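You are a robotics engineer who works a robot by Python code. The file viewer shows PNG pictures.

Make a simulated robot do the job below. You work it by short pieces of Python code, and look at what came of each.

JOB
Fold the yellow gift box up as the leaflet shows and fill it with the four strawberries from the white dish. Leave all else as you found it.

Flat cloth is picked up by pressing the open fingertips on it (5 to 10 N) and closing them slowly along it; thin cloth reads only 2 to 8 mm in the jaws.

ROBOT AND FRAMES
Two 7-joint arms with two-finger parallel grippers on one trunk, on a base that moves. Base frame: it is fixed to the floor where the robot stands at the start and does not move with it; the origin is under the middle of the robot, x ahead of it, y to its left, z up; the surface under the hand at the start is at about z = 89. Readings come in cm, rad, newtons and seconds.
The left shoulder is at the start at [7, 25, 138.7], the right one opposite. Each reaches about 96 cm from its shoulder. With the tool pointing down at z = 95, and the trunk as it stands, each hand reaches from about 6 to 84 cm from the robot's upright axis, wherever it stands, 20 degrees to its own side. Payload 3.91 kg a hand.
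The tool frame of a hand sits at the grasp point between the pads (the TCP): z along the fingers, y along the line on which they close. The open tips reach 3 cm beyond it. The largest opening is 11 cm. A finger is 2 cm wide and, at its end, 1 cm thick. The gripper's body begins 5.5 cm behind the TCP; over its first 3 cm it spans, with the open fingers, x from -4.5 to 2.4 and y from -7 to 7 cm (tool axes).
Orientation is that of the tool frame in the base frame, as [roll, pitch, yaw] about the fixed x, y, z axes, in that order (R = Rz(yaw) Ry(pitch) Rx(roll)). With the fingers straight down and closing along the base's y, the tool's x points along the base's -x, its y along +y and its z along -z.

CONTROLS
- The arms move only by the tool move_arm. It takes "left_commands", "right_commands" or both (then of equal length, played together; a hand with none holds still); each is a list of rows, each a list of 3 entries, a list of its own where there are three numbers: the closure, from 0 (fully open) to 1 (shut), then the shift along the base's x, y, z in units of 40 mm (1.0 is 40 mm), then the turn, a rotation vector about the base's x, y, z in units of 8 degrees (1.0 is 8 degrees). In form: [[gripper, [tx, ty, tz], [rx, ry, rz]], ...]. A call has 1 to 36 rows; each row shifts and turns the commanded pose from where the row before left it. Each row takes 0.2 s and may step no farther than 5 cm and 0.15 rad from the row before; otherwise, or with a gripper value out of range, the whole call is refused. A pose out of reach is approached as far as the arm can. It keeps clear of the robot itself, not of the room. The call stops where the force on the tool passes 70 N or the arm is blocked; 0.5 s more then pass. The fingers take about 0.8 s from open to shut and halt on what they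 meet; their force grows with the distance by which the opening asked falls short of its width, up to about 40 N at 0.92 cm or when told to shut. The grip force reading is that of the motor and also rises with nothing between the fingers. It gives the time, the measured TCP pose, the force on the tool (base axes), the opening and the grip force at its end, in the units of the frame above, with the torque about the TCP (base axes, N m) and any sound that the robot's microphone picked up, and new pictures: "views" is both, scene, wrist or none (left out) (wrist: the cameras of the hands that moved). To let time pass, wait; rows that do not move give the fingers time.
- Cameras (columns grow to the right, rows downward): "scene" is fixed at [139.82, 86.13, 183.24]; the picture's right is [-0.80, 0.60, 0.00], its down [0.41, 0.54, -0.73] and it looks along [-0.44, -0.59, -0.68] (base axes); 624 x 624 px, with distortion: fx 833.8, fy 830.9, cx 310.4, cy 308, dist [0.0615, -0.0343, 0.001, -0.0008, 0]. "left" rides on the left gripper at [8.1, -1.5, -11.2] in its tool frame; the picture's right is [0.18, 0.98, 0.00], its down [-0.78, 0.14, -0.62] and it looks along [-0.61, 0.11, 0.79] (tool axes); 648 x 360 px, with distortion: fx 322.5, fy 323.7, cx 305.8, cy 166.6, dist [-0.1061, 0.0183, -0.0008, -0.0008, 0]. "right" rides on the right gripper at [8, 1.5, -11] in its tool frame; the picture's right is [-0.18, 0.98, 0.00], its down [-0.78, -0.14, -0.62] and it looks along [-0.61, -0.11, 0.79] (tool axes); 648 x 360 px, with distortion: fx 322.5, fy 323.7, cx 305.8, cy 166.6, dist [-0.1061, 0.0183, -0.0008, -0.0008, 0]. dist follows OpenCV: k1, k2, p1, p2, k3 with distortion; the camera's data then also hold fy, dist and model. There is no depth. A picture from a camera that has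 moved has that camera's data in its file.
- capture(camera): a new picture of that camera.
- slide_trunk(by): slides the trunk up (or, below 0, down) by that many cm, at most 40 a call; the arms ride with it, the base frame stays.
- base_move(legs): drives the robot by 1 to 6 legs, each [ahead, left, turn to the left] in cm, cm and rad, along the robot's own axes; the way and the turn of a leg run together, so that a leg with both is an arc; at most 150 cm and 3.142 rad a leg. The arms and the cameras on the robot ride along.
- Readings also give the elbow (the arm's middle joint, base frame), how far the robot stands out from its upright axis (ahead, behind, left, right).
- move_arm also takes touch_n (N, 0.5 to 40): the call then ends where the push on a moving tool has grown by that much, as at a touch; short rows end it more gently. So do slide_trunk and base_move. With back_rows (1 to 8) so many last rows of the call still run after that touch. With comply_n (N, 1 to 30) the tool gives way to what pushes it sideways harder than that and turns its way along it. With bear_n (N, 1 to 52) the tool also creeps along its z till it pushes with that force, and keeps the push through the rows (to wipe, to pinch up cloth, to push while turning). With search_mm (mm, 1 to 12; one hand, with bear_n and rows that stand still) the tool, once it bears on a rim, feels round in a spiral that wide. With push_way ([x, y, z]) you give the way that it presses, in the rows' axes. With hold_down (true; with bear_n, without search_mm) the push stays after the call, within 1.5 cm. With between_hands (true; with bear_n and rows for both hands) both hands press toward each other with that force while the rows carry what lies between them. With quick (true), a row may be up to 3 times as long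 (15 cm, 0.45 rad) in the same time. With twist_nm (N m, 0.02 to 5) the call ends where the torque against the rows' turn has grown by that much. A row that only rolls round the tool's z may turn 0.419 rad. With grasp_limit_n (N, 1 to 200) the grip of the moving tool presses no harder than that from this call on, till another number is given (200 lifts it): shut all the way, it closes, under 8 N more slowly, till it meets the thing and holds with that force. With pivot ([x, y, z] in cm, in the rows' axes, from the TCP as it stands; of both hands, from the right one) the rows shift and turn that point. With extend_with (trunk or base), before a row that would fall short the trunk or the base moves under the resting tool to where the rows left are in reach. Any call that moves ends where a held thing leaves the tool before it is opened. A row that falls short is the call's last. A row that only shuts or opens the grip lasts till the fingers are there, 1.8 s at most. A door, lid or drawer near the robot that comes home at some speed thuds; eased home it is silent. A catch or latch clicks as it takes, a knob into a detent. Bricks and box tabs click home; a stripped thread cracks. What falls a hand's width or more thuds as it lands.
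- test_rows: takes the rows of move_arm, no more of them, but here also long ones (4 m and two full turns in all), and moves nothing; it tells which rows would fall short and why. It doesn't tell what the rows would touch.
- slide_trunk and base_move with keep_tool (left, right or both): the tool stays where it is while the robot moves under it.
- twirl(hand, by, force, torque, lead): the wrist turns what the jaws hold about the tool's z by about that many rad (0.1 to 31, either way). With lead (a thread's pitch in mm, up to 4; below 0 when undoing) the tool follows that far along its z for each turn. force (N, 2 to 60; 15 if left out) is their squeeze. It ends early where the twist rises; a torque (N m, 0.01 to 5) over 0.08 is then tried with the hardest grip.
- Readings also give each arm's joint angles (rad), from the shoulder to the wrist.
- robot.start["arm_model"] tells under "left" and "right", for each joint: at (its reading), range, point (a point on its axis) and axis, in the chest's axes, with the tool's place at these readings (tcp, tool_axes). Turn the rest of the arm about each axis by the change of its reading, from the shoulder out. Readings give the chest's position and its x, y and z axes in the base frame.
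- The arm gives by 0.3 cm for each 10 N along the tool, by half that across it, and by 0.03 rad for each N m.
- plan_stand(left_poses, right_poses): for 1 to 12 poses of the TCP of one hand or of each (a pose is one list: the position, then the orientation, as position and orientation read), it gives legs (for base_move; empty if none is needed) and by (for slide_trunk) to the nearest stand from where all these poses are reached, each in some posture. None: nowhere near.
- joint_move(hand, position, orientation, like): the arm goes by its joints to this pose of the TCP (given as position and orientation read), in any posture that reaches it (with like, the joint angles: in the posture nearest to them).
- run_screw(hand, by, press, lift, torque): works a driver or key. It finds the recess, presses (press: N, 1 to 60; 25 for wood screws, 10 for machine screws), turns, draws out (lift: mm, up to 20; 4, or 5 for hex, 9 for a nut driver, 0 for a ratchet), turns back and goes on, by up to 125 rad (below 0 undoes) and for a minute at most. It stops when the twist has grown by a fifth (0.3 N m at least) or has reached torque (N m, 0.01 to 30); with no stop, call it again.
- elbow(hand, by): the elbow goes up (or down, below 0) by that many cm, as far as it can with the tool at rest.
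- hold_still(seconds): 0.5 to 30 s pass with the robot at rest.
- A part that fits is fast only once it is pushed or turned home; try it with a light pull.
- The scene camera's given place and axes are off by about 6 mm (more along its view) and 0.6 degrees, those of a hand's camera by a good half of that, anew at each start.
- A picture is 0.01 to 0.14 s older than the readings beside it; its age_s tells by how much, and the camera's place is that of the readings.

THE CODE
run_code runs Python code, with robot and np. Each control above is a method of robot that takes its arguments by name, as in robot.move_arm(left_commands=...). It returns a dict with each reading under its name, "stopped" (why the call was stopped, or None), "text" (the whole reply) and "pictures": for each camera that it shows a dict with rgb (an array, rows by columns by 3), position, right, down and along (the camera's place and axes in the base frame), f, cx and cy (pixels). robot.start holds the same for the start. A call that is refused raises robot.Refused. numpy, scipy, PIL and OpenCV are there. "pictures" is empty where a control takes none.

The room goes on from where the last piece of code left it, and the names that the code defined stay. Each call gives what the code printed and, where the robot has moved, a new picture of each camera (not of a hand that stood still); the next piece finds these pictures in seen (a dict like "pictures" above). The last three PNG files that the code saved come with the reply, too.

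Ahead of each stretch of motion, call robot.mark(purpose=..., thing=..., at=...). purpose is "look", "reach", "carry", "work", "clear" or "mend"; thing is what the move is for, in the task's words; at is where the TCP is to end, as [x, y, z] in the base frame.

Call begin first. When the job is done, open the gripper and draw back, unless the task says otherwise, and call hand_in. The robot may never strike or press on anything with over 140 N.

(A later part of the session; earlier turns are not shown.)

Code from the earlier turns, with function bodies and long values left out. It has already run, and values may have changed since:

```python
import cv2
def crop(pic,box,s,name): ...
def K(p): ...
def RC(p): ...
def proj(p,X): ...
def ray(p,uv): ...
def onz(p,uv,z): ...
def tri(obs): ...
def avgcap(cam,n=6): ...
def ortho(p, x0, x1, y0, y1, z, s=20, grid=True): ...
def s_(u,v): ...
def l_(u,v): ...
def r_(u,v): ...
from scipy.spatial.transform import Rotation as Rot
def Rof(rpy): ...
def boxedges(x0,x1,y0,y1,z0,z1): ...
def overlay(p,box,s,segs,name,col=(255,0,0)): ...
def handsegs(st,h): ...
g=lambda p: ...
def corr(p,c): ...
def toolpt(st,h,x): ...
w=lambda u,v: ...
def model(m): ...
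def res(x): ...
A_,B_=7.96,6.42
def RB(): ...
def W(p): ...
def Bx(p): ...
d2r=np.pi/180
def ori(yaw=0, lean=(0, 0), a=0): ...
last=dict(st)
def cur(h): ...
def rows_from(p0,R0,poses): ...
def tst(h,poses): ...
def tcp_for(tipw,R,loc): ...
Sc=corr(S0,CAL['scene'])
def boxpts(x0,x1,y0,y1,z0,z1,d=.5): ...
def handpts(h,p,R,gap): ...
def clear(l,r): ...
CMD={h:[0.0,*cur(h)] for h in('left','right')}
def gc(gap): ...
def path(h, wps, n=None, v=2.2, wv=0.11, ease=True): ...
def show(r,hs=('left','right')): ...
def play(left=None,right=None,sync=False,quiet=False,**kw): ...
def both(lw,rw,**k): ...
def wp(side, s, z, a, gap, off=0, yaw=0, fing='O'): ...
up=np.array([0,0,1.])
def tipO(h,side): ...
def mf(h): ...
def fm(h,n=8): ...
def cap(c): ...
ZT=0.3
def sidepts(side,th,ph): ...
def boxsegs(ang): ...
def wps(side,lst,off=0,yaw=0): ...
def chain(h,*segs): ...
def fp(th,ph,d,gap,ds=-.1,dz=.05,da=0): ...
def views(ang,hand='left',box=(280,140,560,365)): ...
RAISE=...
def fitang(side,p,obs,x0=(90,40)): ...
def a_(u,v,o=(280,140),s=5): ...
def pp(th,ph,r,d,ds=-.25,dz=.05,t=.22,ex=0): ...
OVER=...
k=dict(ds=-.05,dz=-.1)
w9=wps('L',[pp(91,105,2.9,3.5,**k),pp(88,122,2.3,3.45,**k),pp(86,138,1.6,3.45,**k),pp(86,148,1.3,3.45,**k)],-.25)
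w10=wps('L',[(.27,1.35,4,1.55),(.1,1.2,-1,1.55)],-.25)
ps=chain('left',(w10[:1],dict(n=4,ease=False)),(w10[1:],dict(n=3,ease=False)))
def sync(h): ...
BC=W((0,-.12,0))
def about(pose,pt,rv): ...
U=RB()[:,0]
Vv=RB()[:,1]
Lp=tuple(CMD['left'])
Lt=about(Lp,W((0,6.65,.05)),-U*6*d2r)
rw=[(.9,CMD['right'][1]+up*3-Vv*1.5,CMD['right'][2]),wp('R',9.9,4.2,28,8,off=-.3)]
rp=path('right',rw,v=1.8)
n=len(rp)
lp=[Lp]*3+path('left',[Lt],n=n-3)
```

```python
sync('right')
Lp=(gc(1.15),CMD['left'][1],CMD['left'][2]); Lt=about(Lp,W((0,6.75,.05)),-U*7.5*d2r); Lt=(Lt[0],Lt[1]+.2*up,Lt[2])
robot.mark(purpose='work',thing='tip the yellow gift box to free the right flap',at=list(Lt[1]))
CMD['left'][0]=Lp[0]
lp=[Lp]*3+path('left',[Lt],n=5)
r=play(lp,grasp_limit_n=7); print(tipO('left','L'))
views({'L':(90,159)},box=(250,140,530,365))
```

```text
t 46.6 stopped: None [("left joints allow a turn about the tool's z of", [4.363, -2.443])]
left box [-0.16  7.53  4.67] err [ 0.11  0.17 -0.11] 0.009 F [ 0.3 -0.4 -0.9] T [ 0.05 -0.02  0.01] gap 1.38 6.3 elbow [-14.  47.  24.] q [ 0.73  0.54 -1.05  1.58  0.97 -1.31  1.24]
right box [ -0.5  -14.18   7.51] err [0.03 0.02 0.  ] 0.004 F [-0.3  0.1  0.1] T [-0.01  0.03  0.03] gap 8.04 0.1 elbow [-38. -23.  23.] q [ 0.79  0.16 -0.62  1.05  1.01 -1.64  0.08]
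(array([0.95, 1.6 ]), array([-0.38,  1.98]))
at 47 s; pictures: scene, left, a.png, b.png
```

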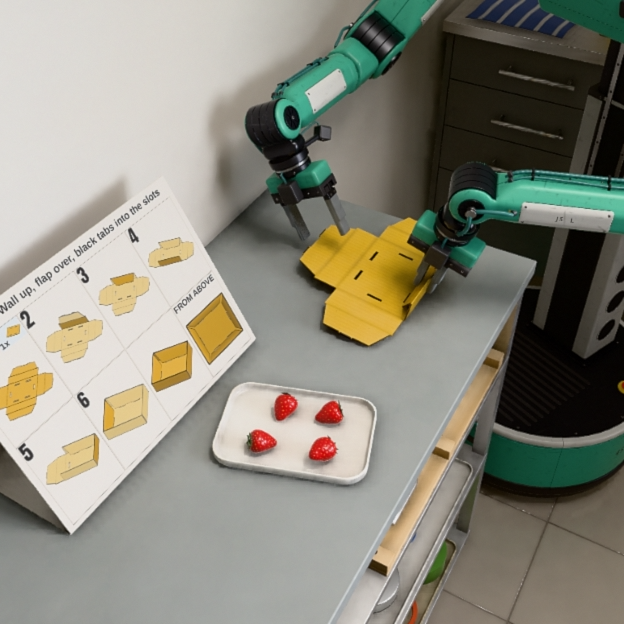

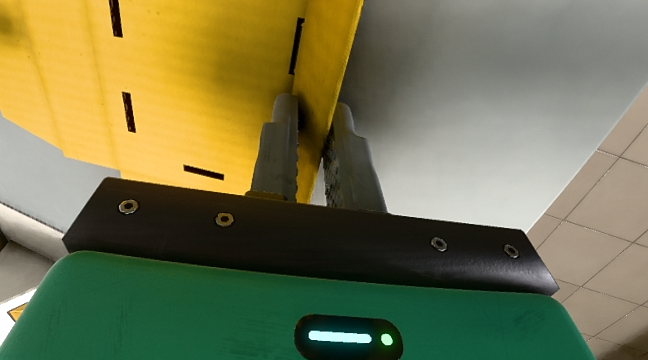

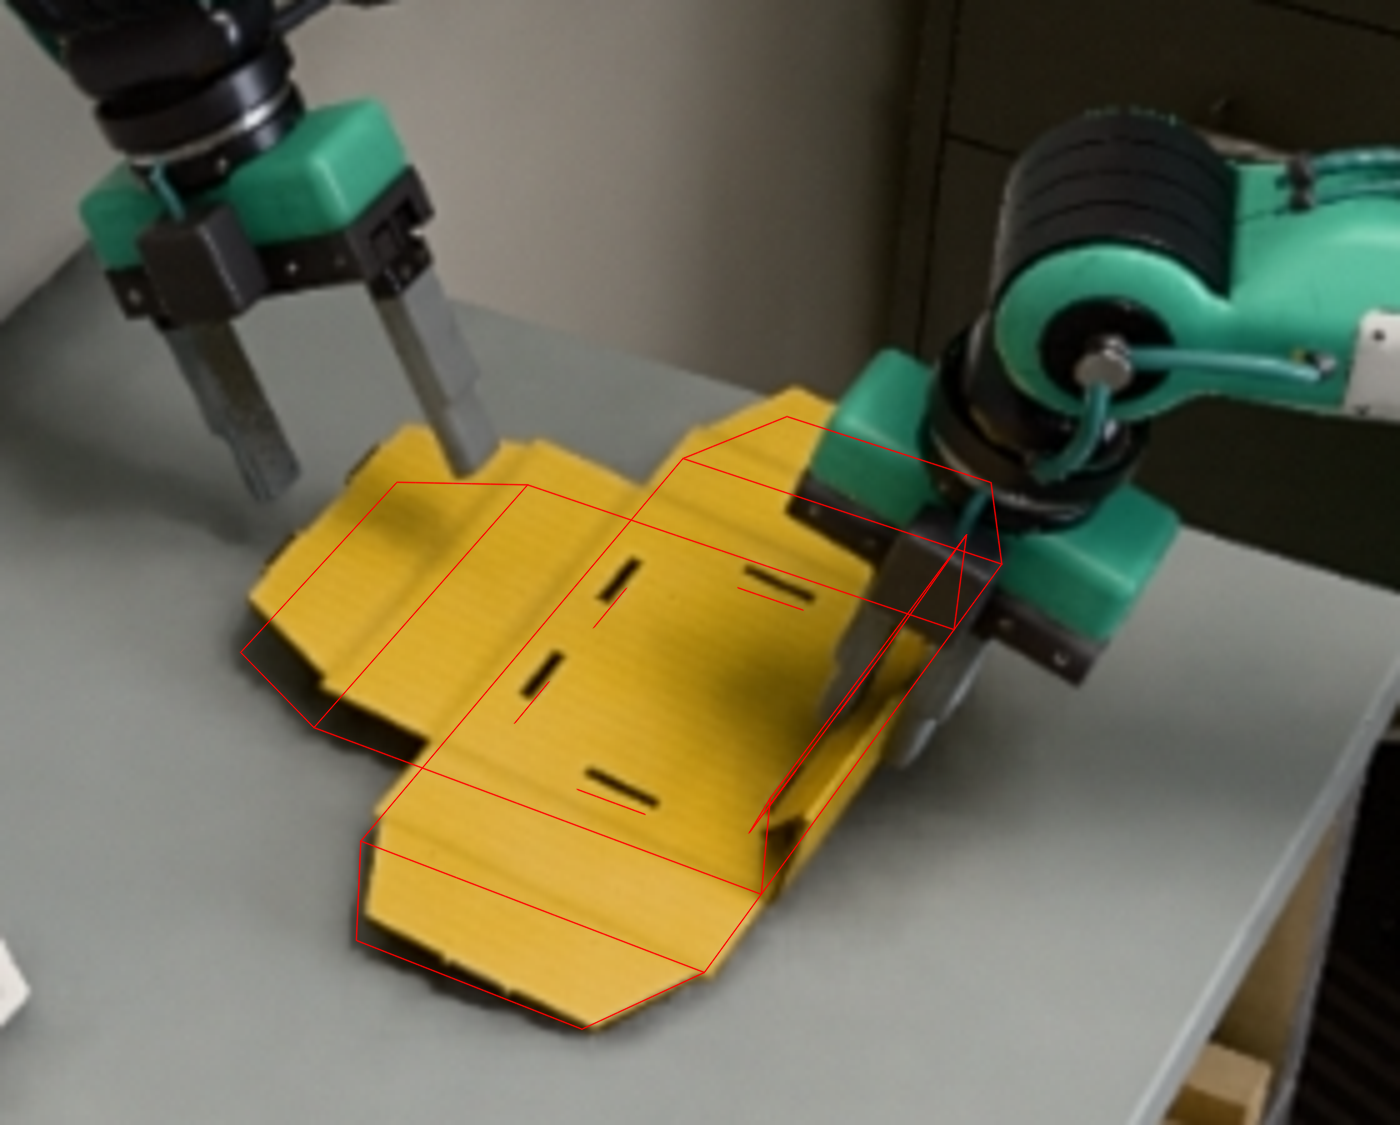

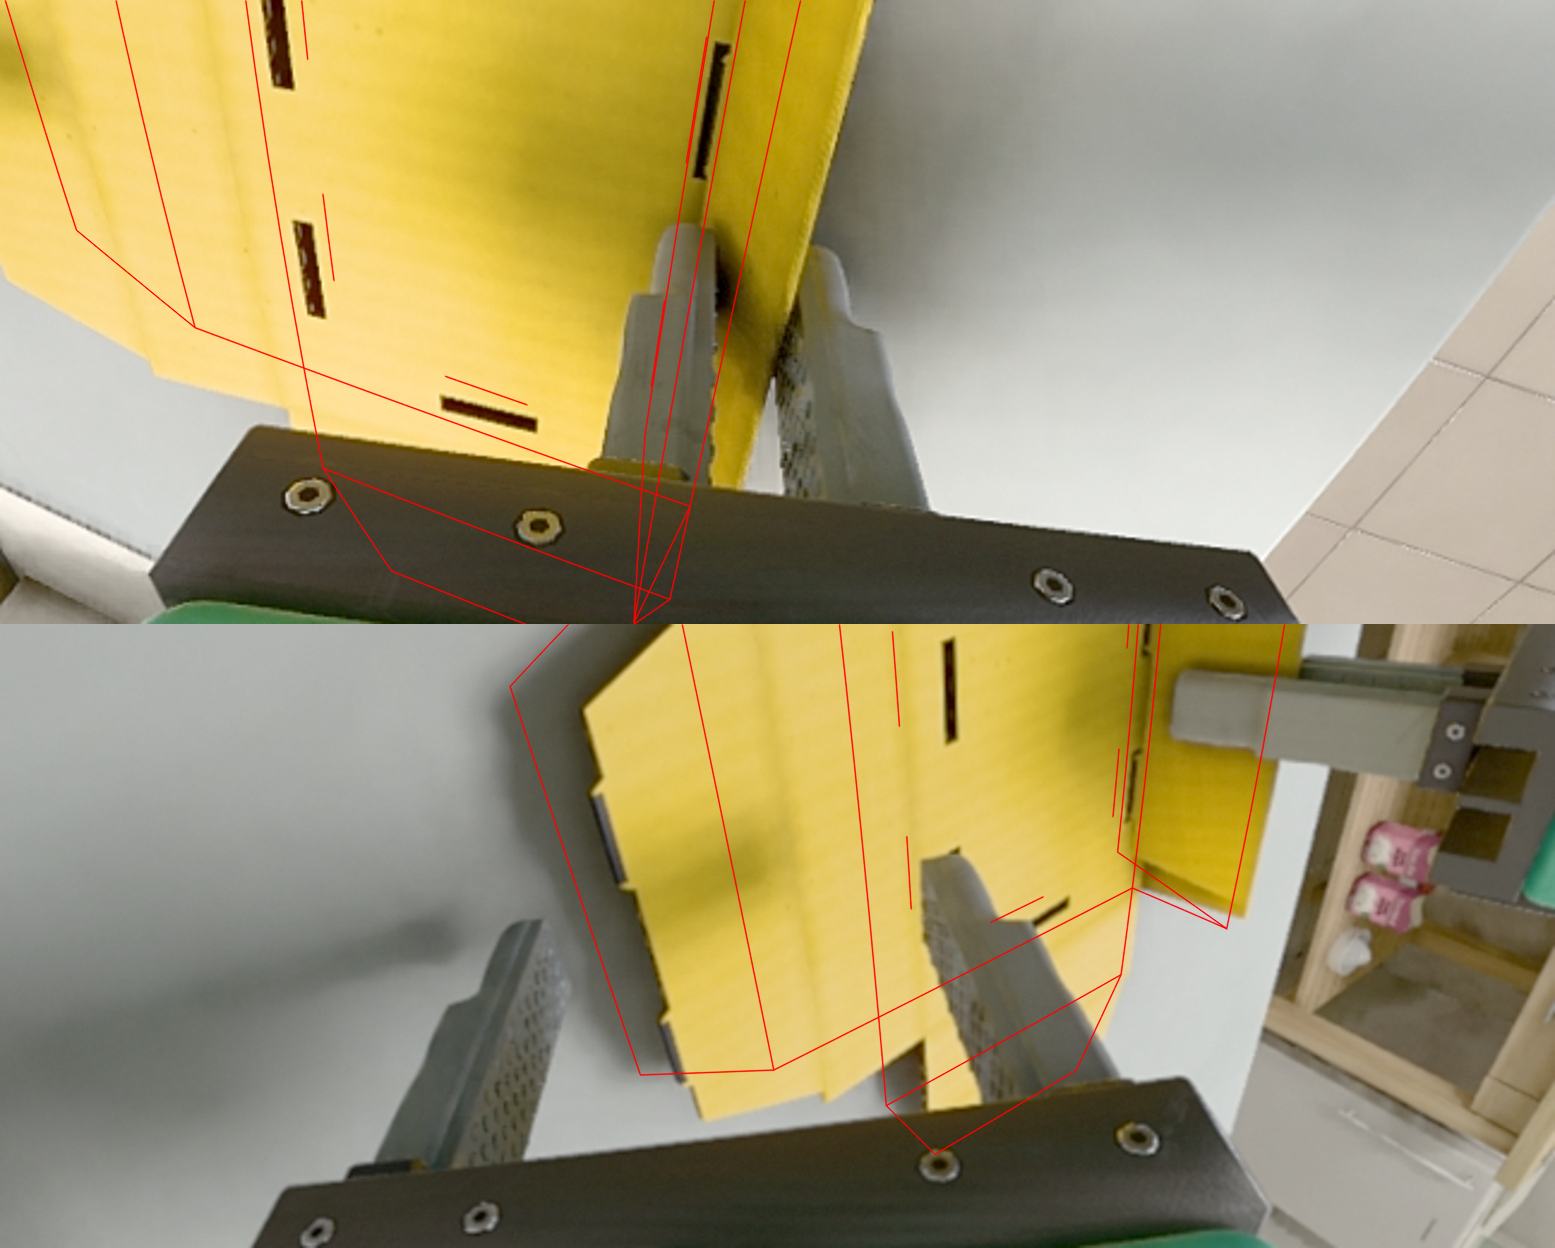

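```python
Rp=cap('right')
def b_(u,v): return np.array([(u+.5)/2.4-.5,(v%624+.5)/2.4-.5])
c1=tri([(Sc,a_(250,598,(250,140))),(Rp,b_(705,1120))]); c2=tri([(Sc,a_(409,424,(250,140))),(Rp,b_(584,711))])
print(Bx(c1[0]),c1[1],Bx(c2[0]),c2[1])
m=Bx((c1[0]+c2[0])/2); se,ze=-m[1]-B_,m[2]-.22; print(se,ze)
OFF=-.7
s1=se-(ze-1.0)*np.tan(38*d2r)
w=wps('R',[(se+.6,1.3,31,8.5),(s1,1.0,38,8.5)],OFF)
robot.mark(purpose='reach',thing='under the right long flap',at=list(w[-1][1]))
r=play(right=path('right',w,v=.8)); print(tipO('right','R'))
Rl=ori(0,(0,1),38); pl=tcp_for(W((5.0,1.3,.25)),Rl,(0,1,3))
g0,p0,R0_=CMD['left']
lw=[(gc(2.8),p0-R0_[:,2]*.8,R0_),(gc(2.8),p0-R0_[:,2]*4.6,R0_),(gc(1),tcp_for(W((2.5,4.3,6)),ori(0,(0,1),25),(0,0,3)),ori(0,(0,1),25)),(1,pl-Rl[:,2]*3+up*1.6,Rl),(1,pl+up*1.2,Rl)]
lp=chain('left',(lw[:1],dict(n=3,ease=False)),(lw[1:],dict(v=1.5)))
print(min(clear((p,R,11*(1-g_)),(*cur('right'),8.5)) for g_,p,R in lp))
robot.mark(purpose='reach',thing='floor of the yellow gift box',at=list(lp[-1][1]))
r=play(lp,grasp_limit_n=200)
views({'L':(90,159)},box=(250,140,530,365))
```

```text
[  5.91  -14.32    3.171] [array([0.6, 0.1]), array([-1. ,  1.3])] [ -5.406 -14.364   3.407] [array([ 0., -0.]), array([-0.,  0.])]
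7.922047854350891 3.068833267668621
t 48.2 stopped: None [("right joints allow a turn about the tool's z of", [3.142, -2.967])]
left box [-0.09  7.46  4.61] err [ 0.17  0.1  -0.17] 0.006 F [-0.2  0.5 -0.7] T [-0.04  0.03 -0.04] gap 1.38 6.2 elbow [-14.  47.  24.] q [ 0.73  0.54 -1.05  1.58  0.97 -1.31  1.24]
right box [ -0.73 -11.17   5.9 ] err [-0.03  0.06 -0.08] 0.007 F [ 0.3  0.1 -0.3] T [0.   0.03 0.  ] gap 8.45 0.0 elbow [-38. -21.  22.] q [ 0.74  0.12 -0.55  0.99  1.1  -1.61  0.01]
(array([6.25, 0.94]), array([-0.43,  6.11]))
7.338930364504588
t 51.6 stopped: None [("left joints allow a turn about the tool's z of", [4.014, -2.618])]
left box [5.2  2.4  4.13] err [ 0.2   0.04 -0.3 ] 0.009 F [0.4 0.  0. ] T [-0.02 -0.02  0.  ] gap 0.0 27.1 elbow [-15.  45.  22.] q [ 0.68  0.47 -0.91  1.36  1.18 -0.98  0.91]
right box [ -0.71 -11.16   5.88] err [-0.01  0.06 -0.1 ] 0.007 F [-0.1  0.3  0.2] T [0.02 0.01 0.02] gap 8.45 0.3 elbow [-38. -21.  21.] q [ 0.74  0.12 -0.55  0.99  1.1  -1.61  0.01]
at 52 s; pictures: scene, right, left, a.png, b.png
```

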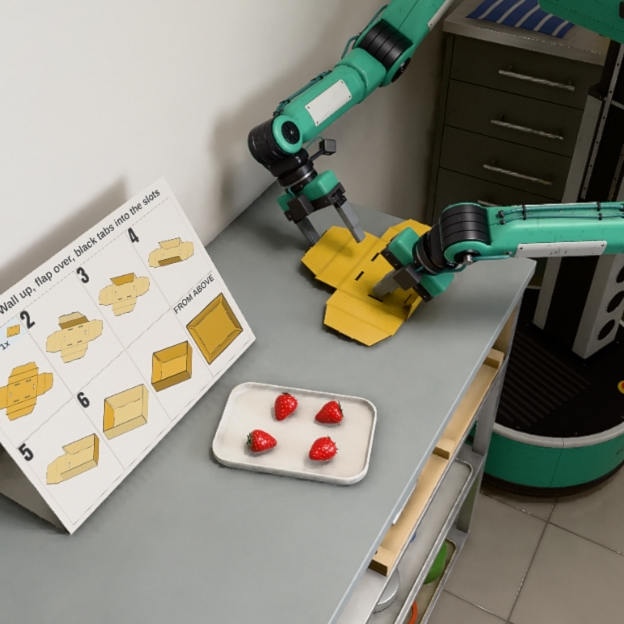

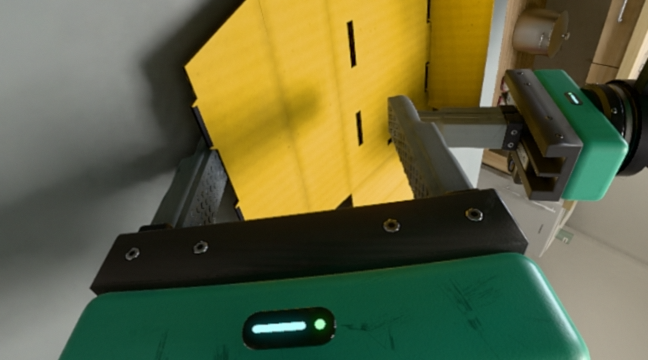

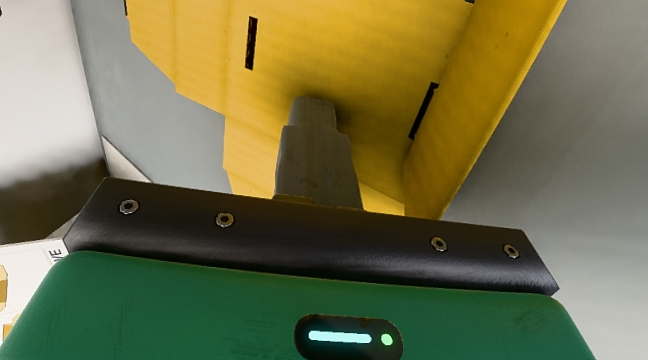

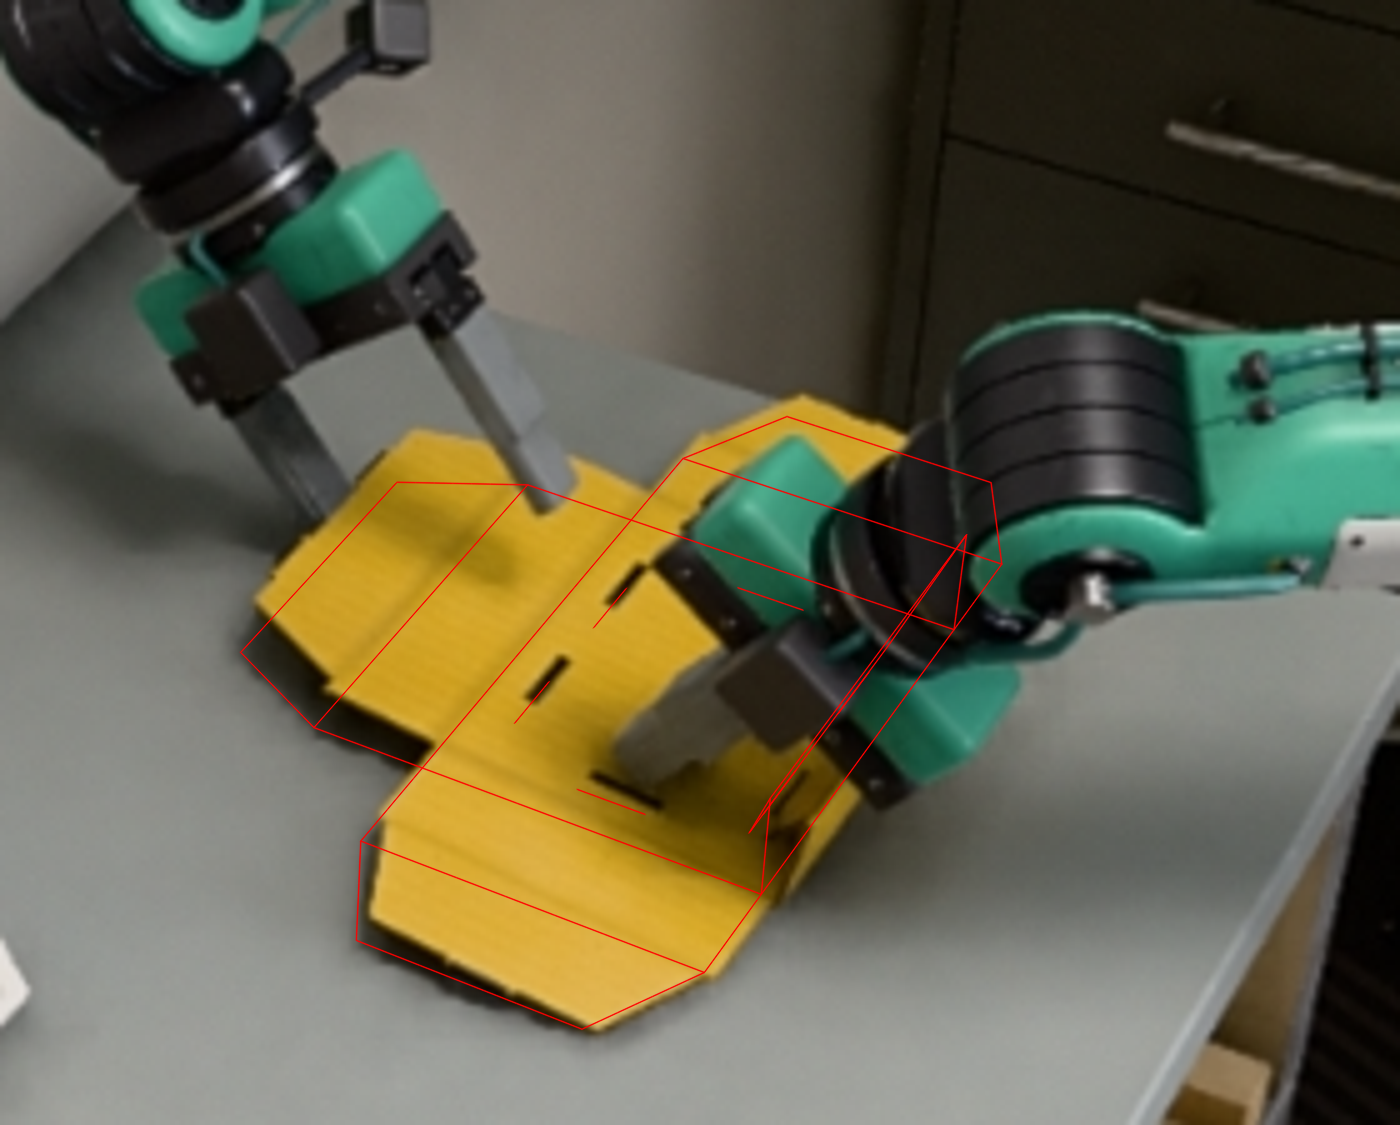

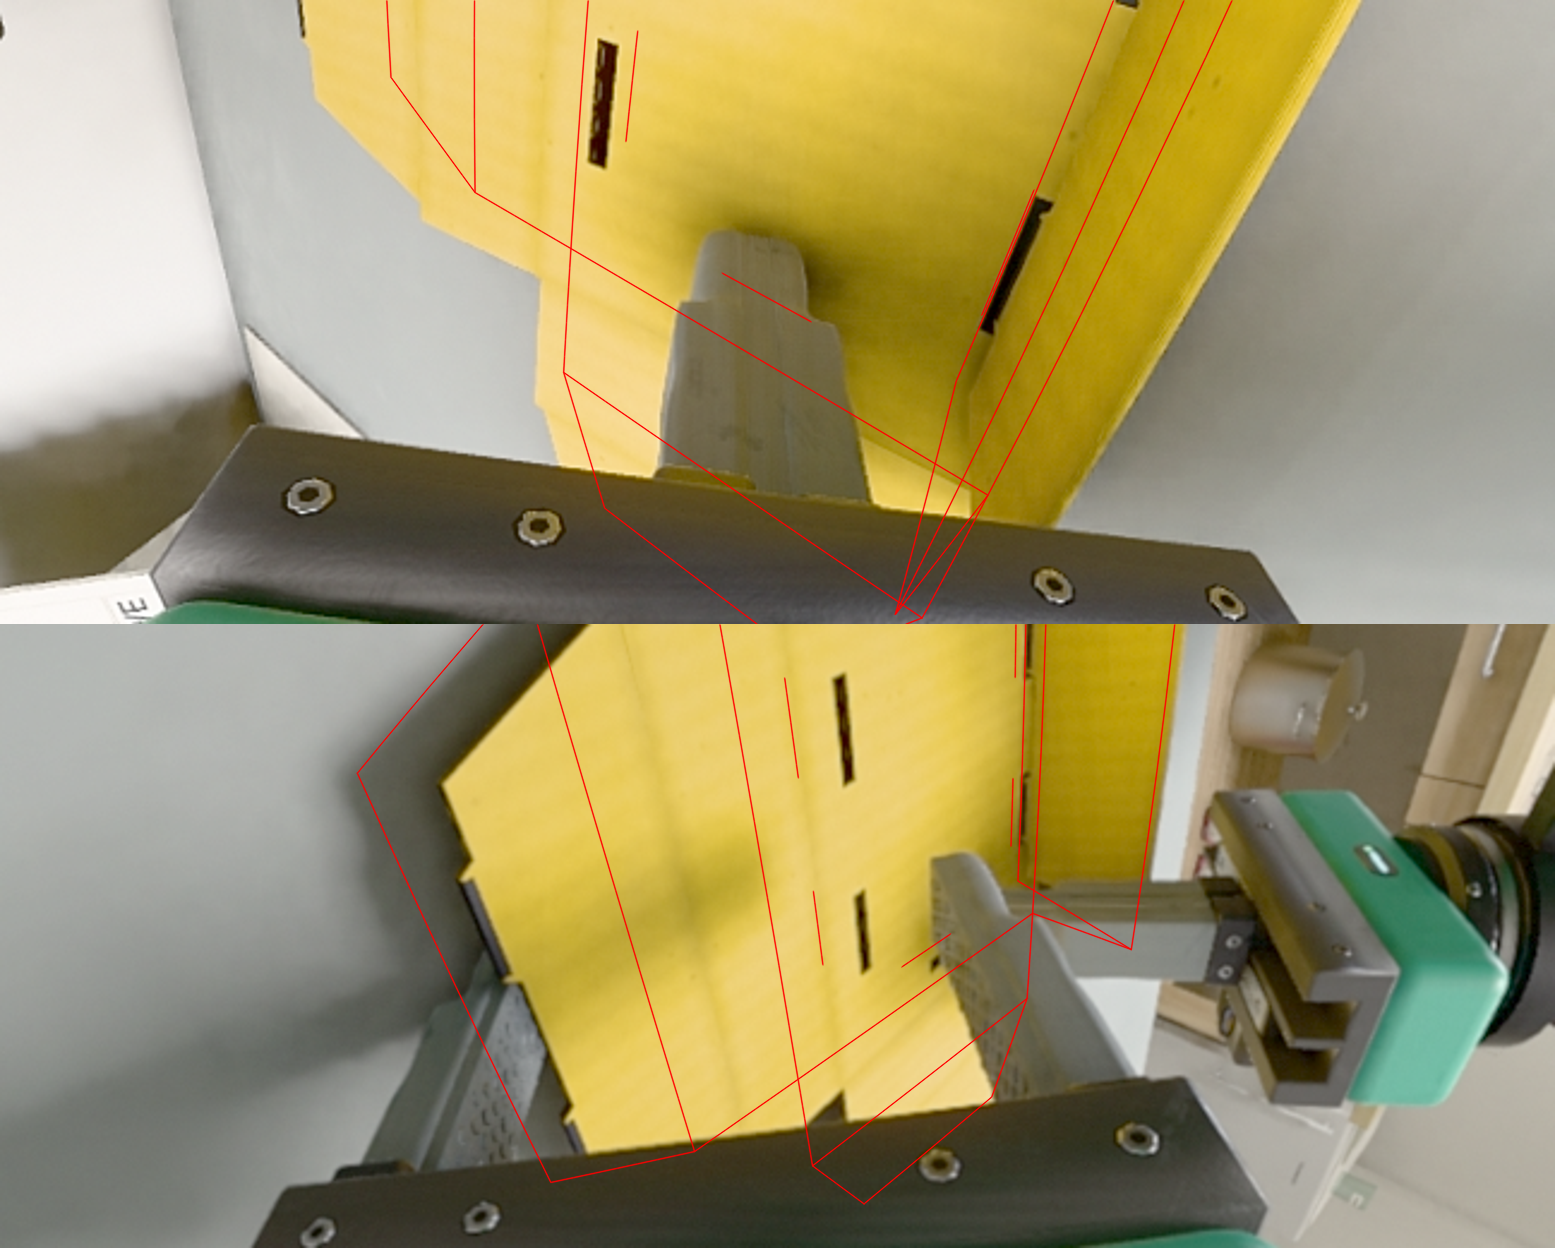

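```python
sync('left')
robot.mark(purpose='work',thing='hold the floor of the yellow gift box down',at=list(pl))
g0,p0,R0_=CMD['left']
r=play([(1,p0-up*.4,R0_),(1,p0-up*.8,R0_)]+[(1,p0-up*1.0,R0_)]*4,bear_n=26,push_way=[0,0,-1],hold_down=True,sync=True)
print(Bx(toolpt(last,'left',(0,1,3))),mf('right'))
views({'L':(90,159),'R':(16,6)},box=(250,140,530,365))
```

```text
t 53.2 stopped: None [('left_mean force', [-5.21, 1.67, 24.23]), ('left_still pressing with', 26), ('right_mean force', [1.83, -0.29, -1.82]), ("left joints allow a turn about the tool's z of", [3.84, -2.618])]
left box [5.15 2.4  3.12] err [-0.05  0.   -0.01] 0.019 F [-4.   4.  25.5] T [-0.15  0.14 -0.03] gap 0.0 27.4 elbow [-16.  45.  22.] q [ 0.67  0.45 -0.91  1.32  1.2  -0.96  0.86]
right box [ -0.74 -11.19   6.  ] err [-0.04  0.03  0.02] 0.007 F [ 1.1 -1.2 -2.5] T [ 0.   -0.02  0.05] gap 8.49 1.2 elbow [-38. -21.  22.] q [ 0.75  0.12 -0.55  0.98  1.1  -1.6   0.  ]
[5.14  1.293 0.157] [ 1.58 -0.97 -1.82]
at 53 s; pictures: scene, left, a.png, b.png
```

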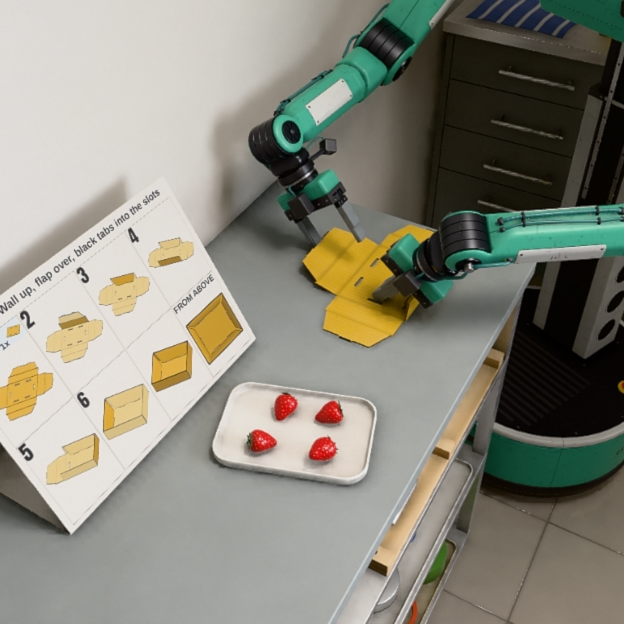

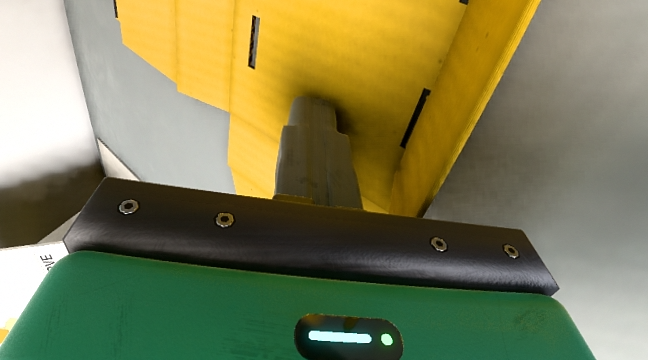

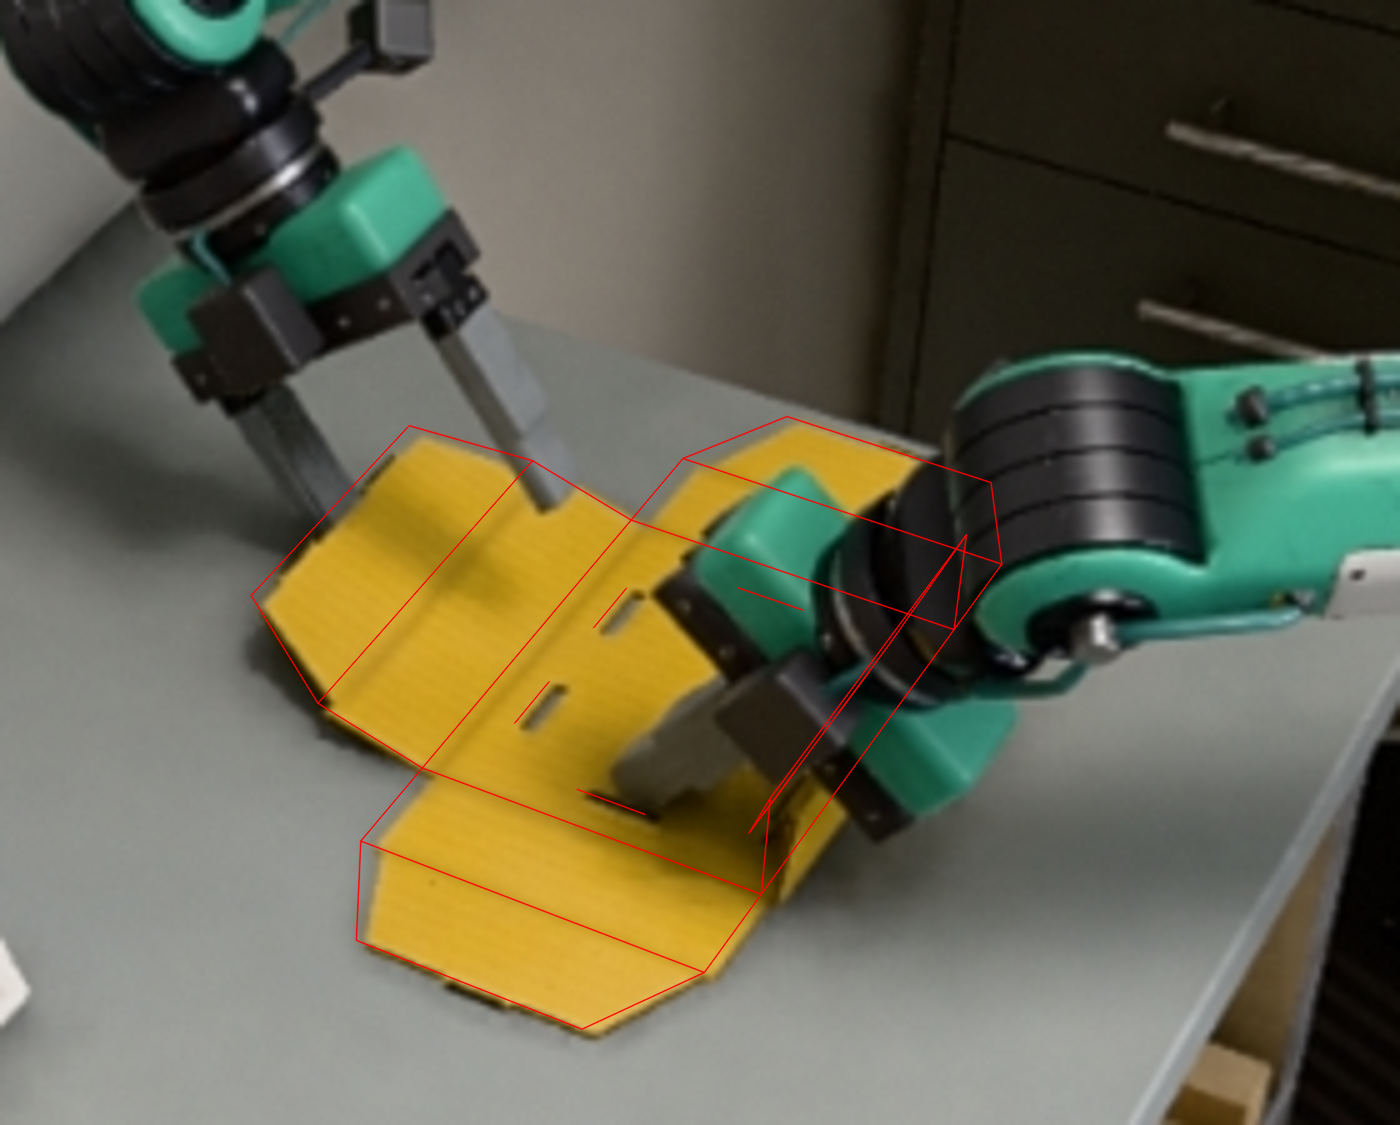

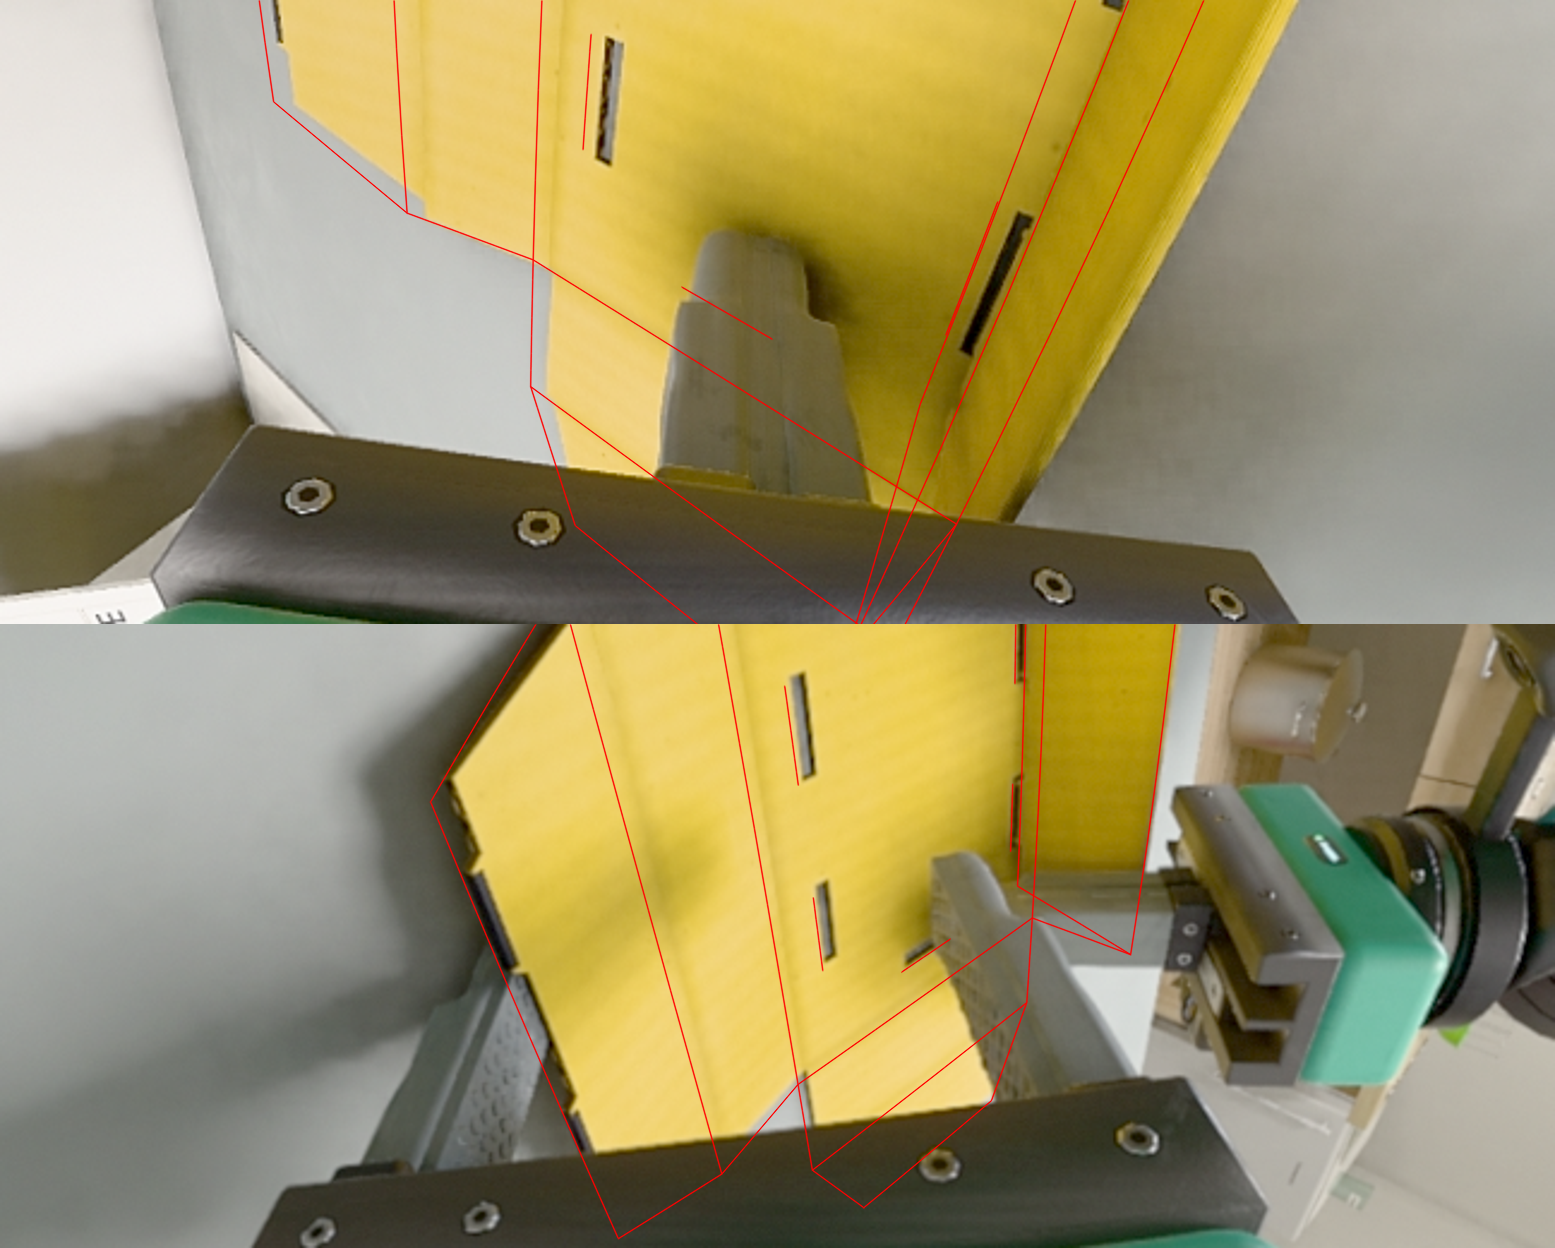

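```python
def slotlist(): return {'Lf':(3.01,B_-1.65),'Ln':(-3.01,B_-1.65),'Rf':(3.01,1.65-B_),'Rn':(-3.01,1.65-B_),'F':(A_-1.65,0),'N':(1.65-A_,0)}
def findslots(p,rad=2.6):
    out={}
    for k,(u0,v0) in slotlist().items():
        a=np.arange(-rad,rad,.04); Uu,Vw=np.meshgrid(a+u0,a+v0,indexing='ij')
        X=np.stack([Uu,Vw,np.full_like(Uu,ZT)],-1)@RB().T+BC
        uv=proj(p,X).astype(np.float32); im=cv2.remap(p['rgb'],uv[...,0],uv[...,1],cv2.INTER_LINEAR).astype(float)
        y=im[...,0]-im[...,2]; m=(y<.6*np.percentile(y,70)).astype(np.uint8)
        n,lab,s,c=cv2.connectedComponentsWithStats(m)
        for i in range(1,n):
            L=max(s[i,2],s[i,3])*.04; Wd=min(s[i,2],s[i,3])*.04
            if 2.1<L<3.2 and Wd<1.0 and s[i,0]>0 and s[i,1]>0 and s[i,0]+s[i,2]<len(a) and s[i,1]+s[i,3]<len(a): out[k]=np.round(c[i][::-1]*.04-rad,2)
    return out
for c in('scene','left','right'): print(c,findslots(cap(c)))
print('start',findslots(Sc))
BC=W((0,.5,0))
w5=wps('R',[(6.0,2.6,40,7),fp(34,12,1.7,5),fp(38,11,1.1,2.6),fp(40,10,1.0,.5)],OFF)
robot.mark(purpose='work',thing='fold up the right long wall of the yellow gift box',at=list(w5[-1][1]))
ps=path('right',w5,n=12,ease=False)
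r=play(right=ps); print(tipO('right','R'))
for a in[(40,70),(38,76)]:
    q=fp(*a,1,.5); print(a,round(clear((*cur('left'),0),(*wp('R',*q,off=OFF)[1:],.5)),1))
VB=(250,140,530,365)
views({'L':(90,159),'R':(40,10)},box=VB)
```

```text
scene {'Rf': array([0.1 , 0.56]), 'Rn': array([0.12, 0.59])}
left {'Rf': array([-0.02,  0.72])}
right {'Rf': array([-0.27,  0.37]), 'Rn': array([-0.11,  0.43])}
start {'Lf': array([0.13, 0.12]), 'Ln': array([0.14, 0.13]), 'Rf': array([0.12, 0.11]), 'Rn': array([0.14, 0.12]), 'F': array([0.06, 0.01]), 'N': array([0.16, 0.11])}
t 55.9 stopped: None [('left_still pressing with', 26), ("right joints allow a turn about the tool's z of", [3.142, -2.967])]
left box [5.17 1.89 3.13] err [ 0.02 -0.01  0.01] 0.016 F [-4.1  3.9 24.7] T [-0.18  0.15 -0.03] gap 0.0 27.5 elbow [-16.  44.  22.] q [ 0.67  0.45 -0.91  1.32  1.2  -0.96  0.86]
right box [ -0.67 -12.13   6.13] err [0.03 0.15 0.04] 0.011 F [ 0.6 -1.7 -1.8] T [0.04 0.02 0.02] gap 0.44 1.4 elbow [-38. -22.  22.] q [ 0.75  0.12 -0.53  0.95  1.13 -1.61 -0.02]
(array([3.96, 3.69]), array([3.62, 3.97]))
(40, 70) 2.1
(38, 76) 1.5
at 56 s; pictures: scene, right, a.png, b.png
```

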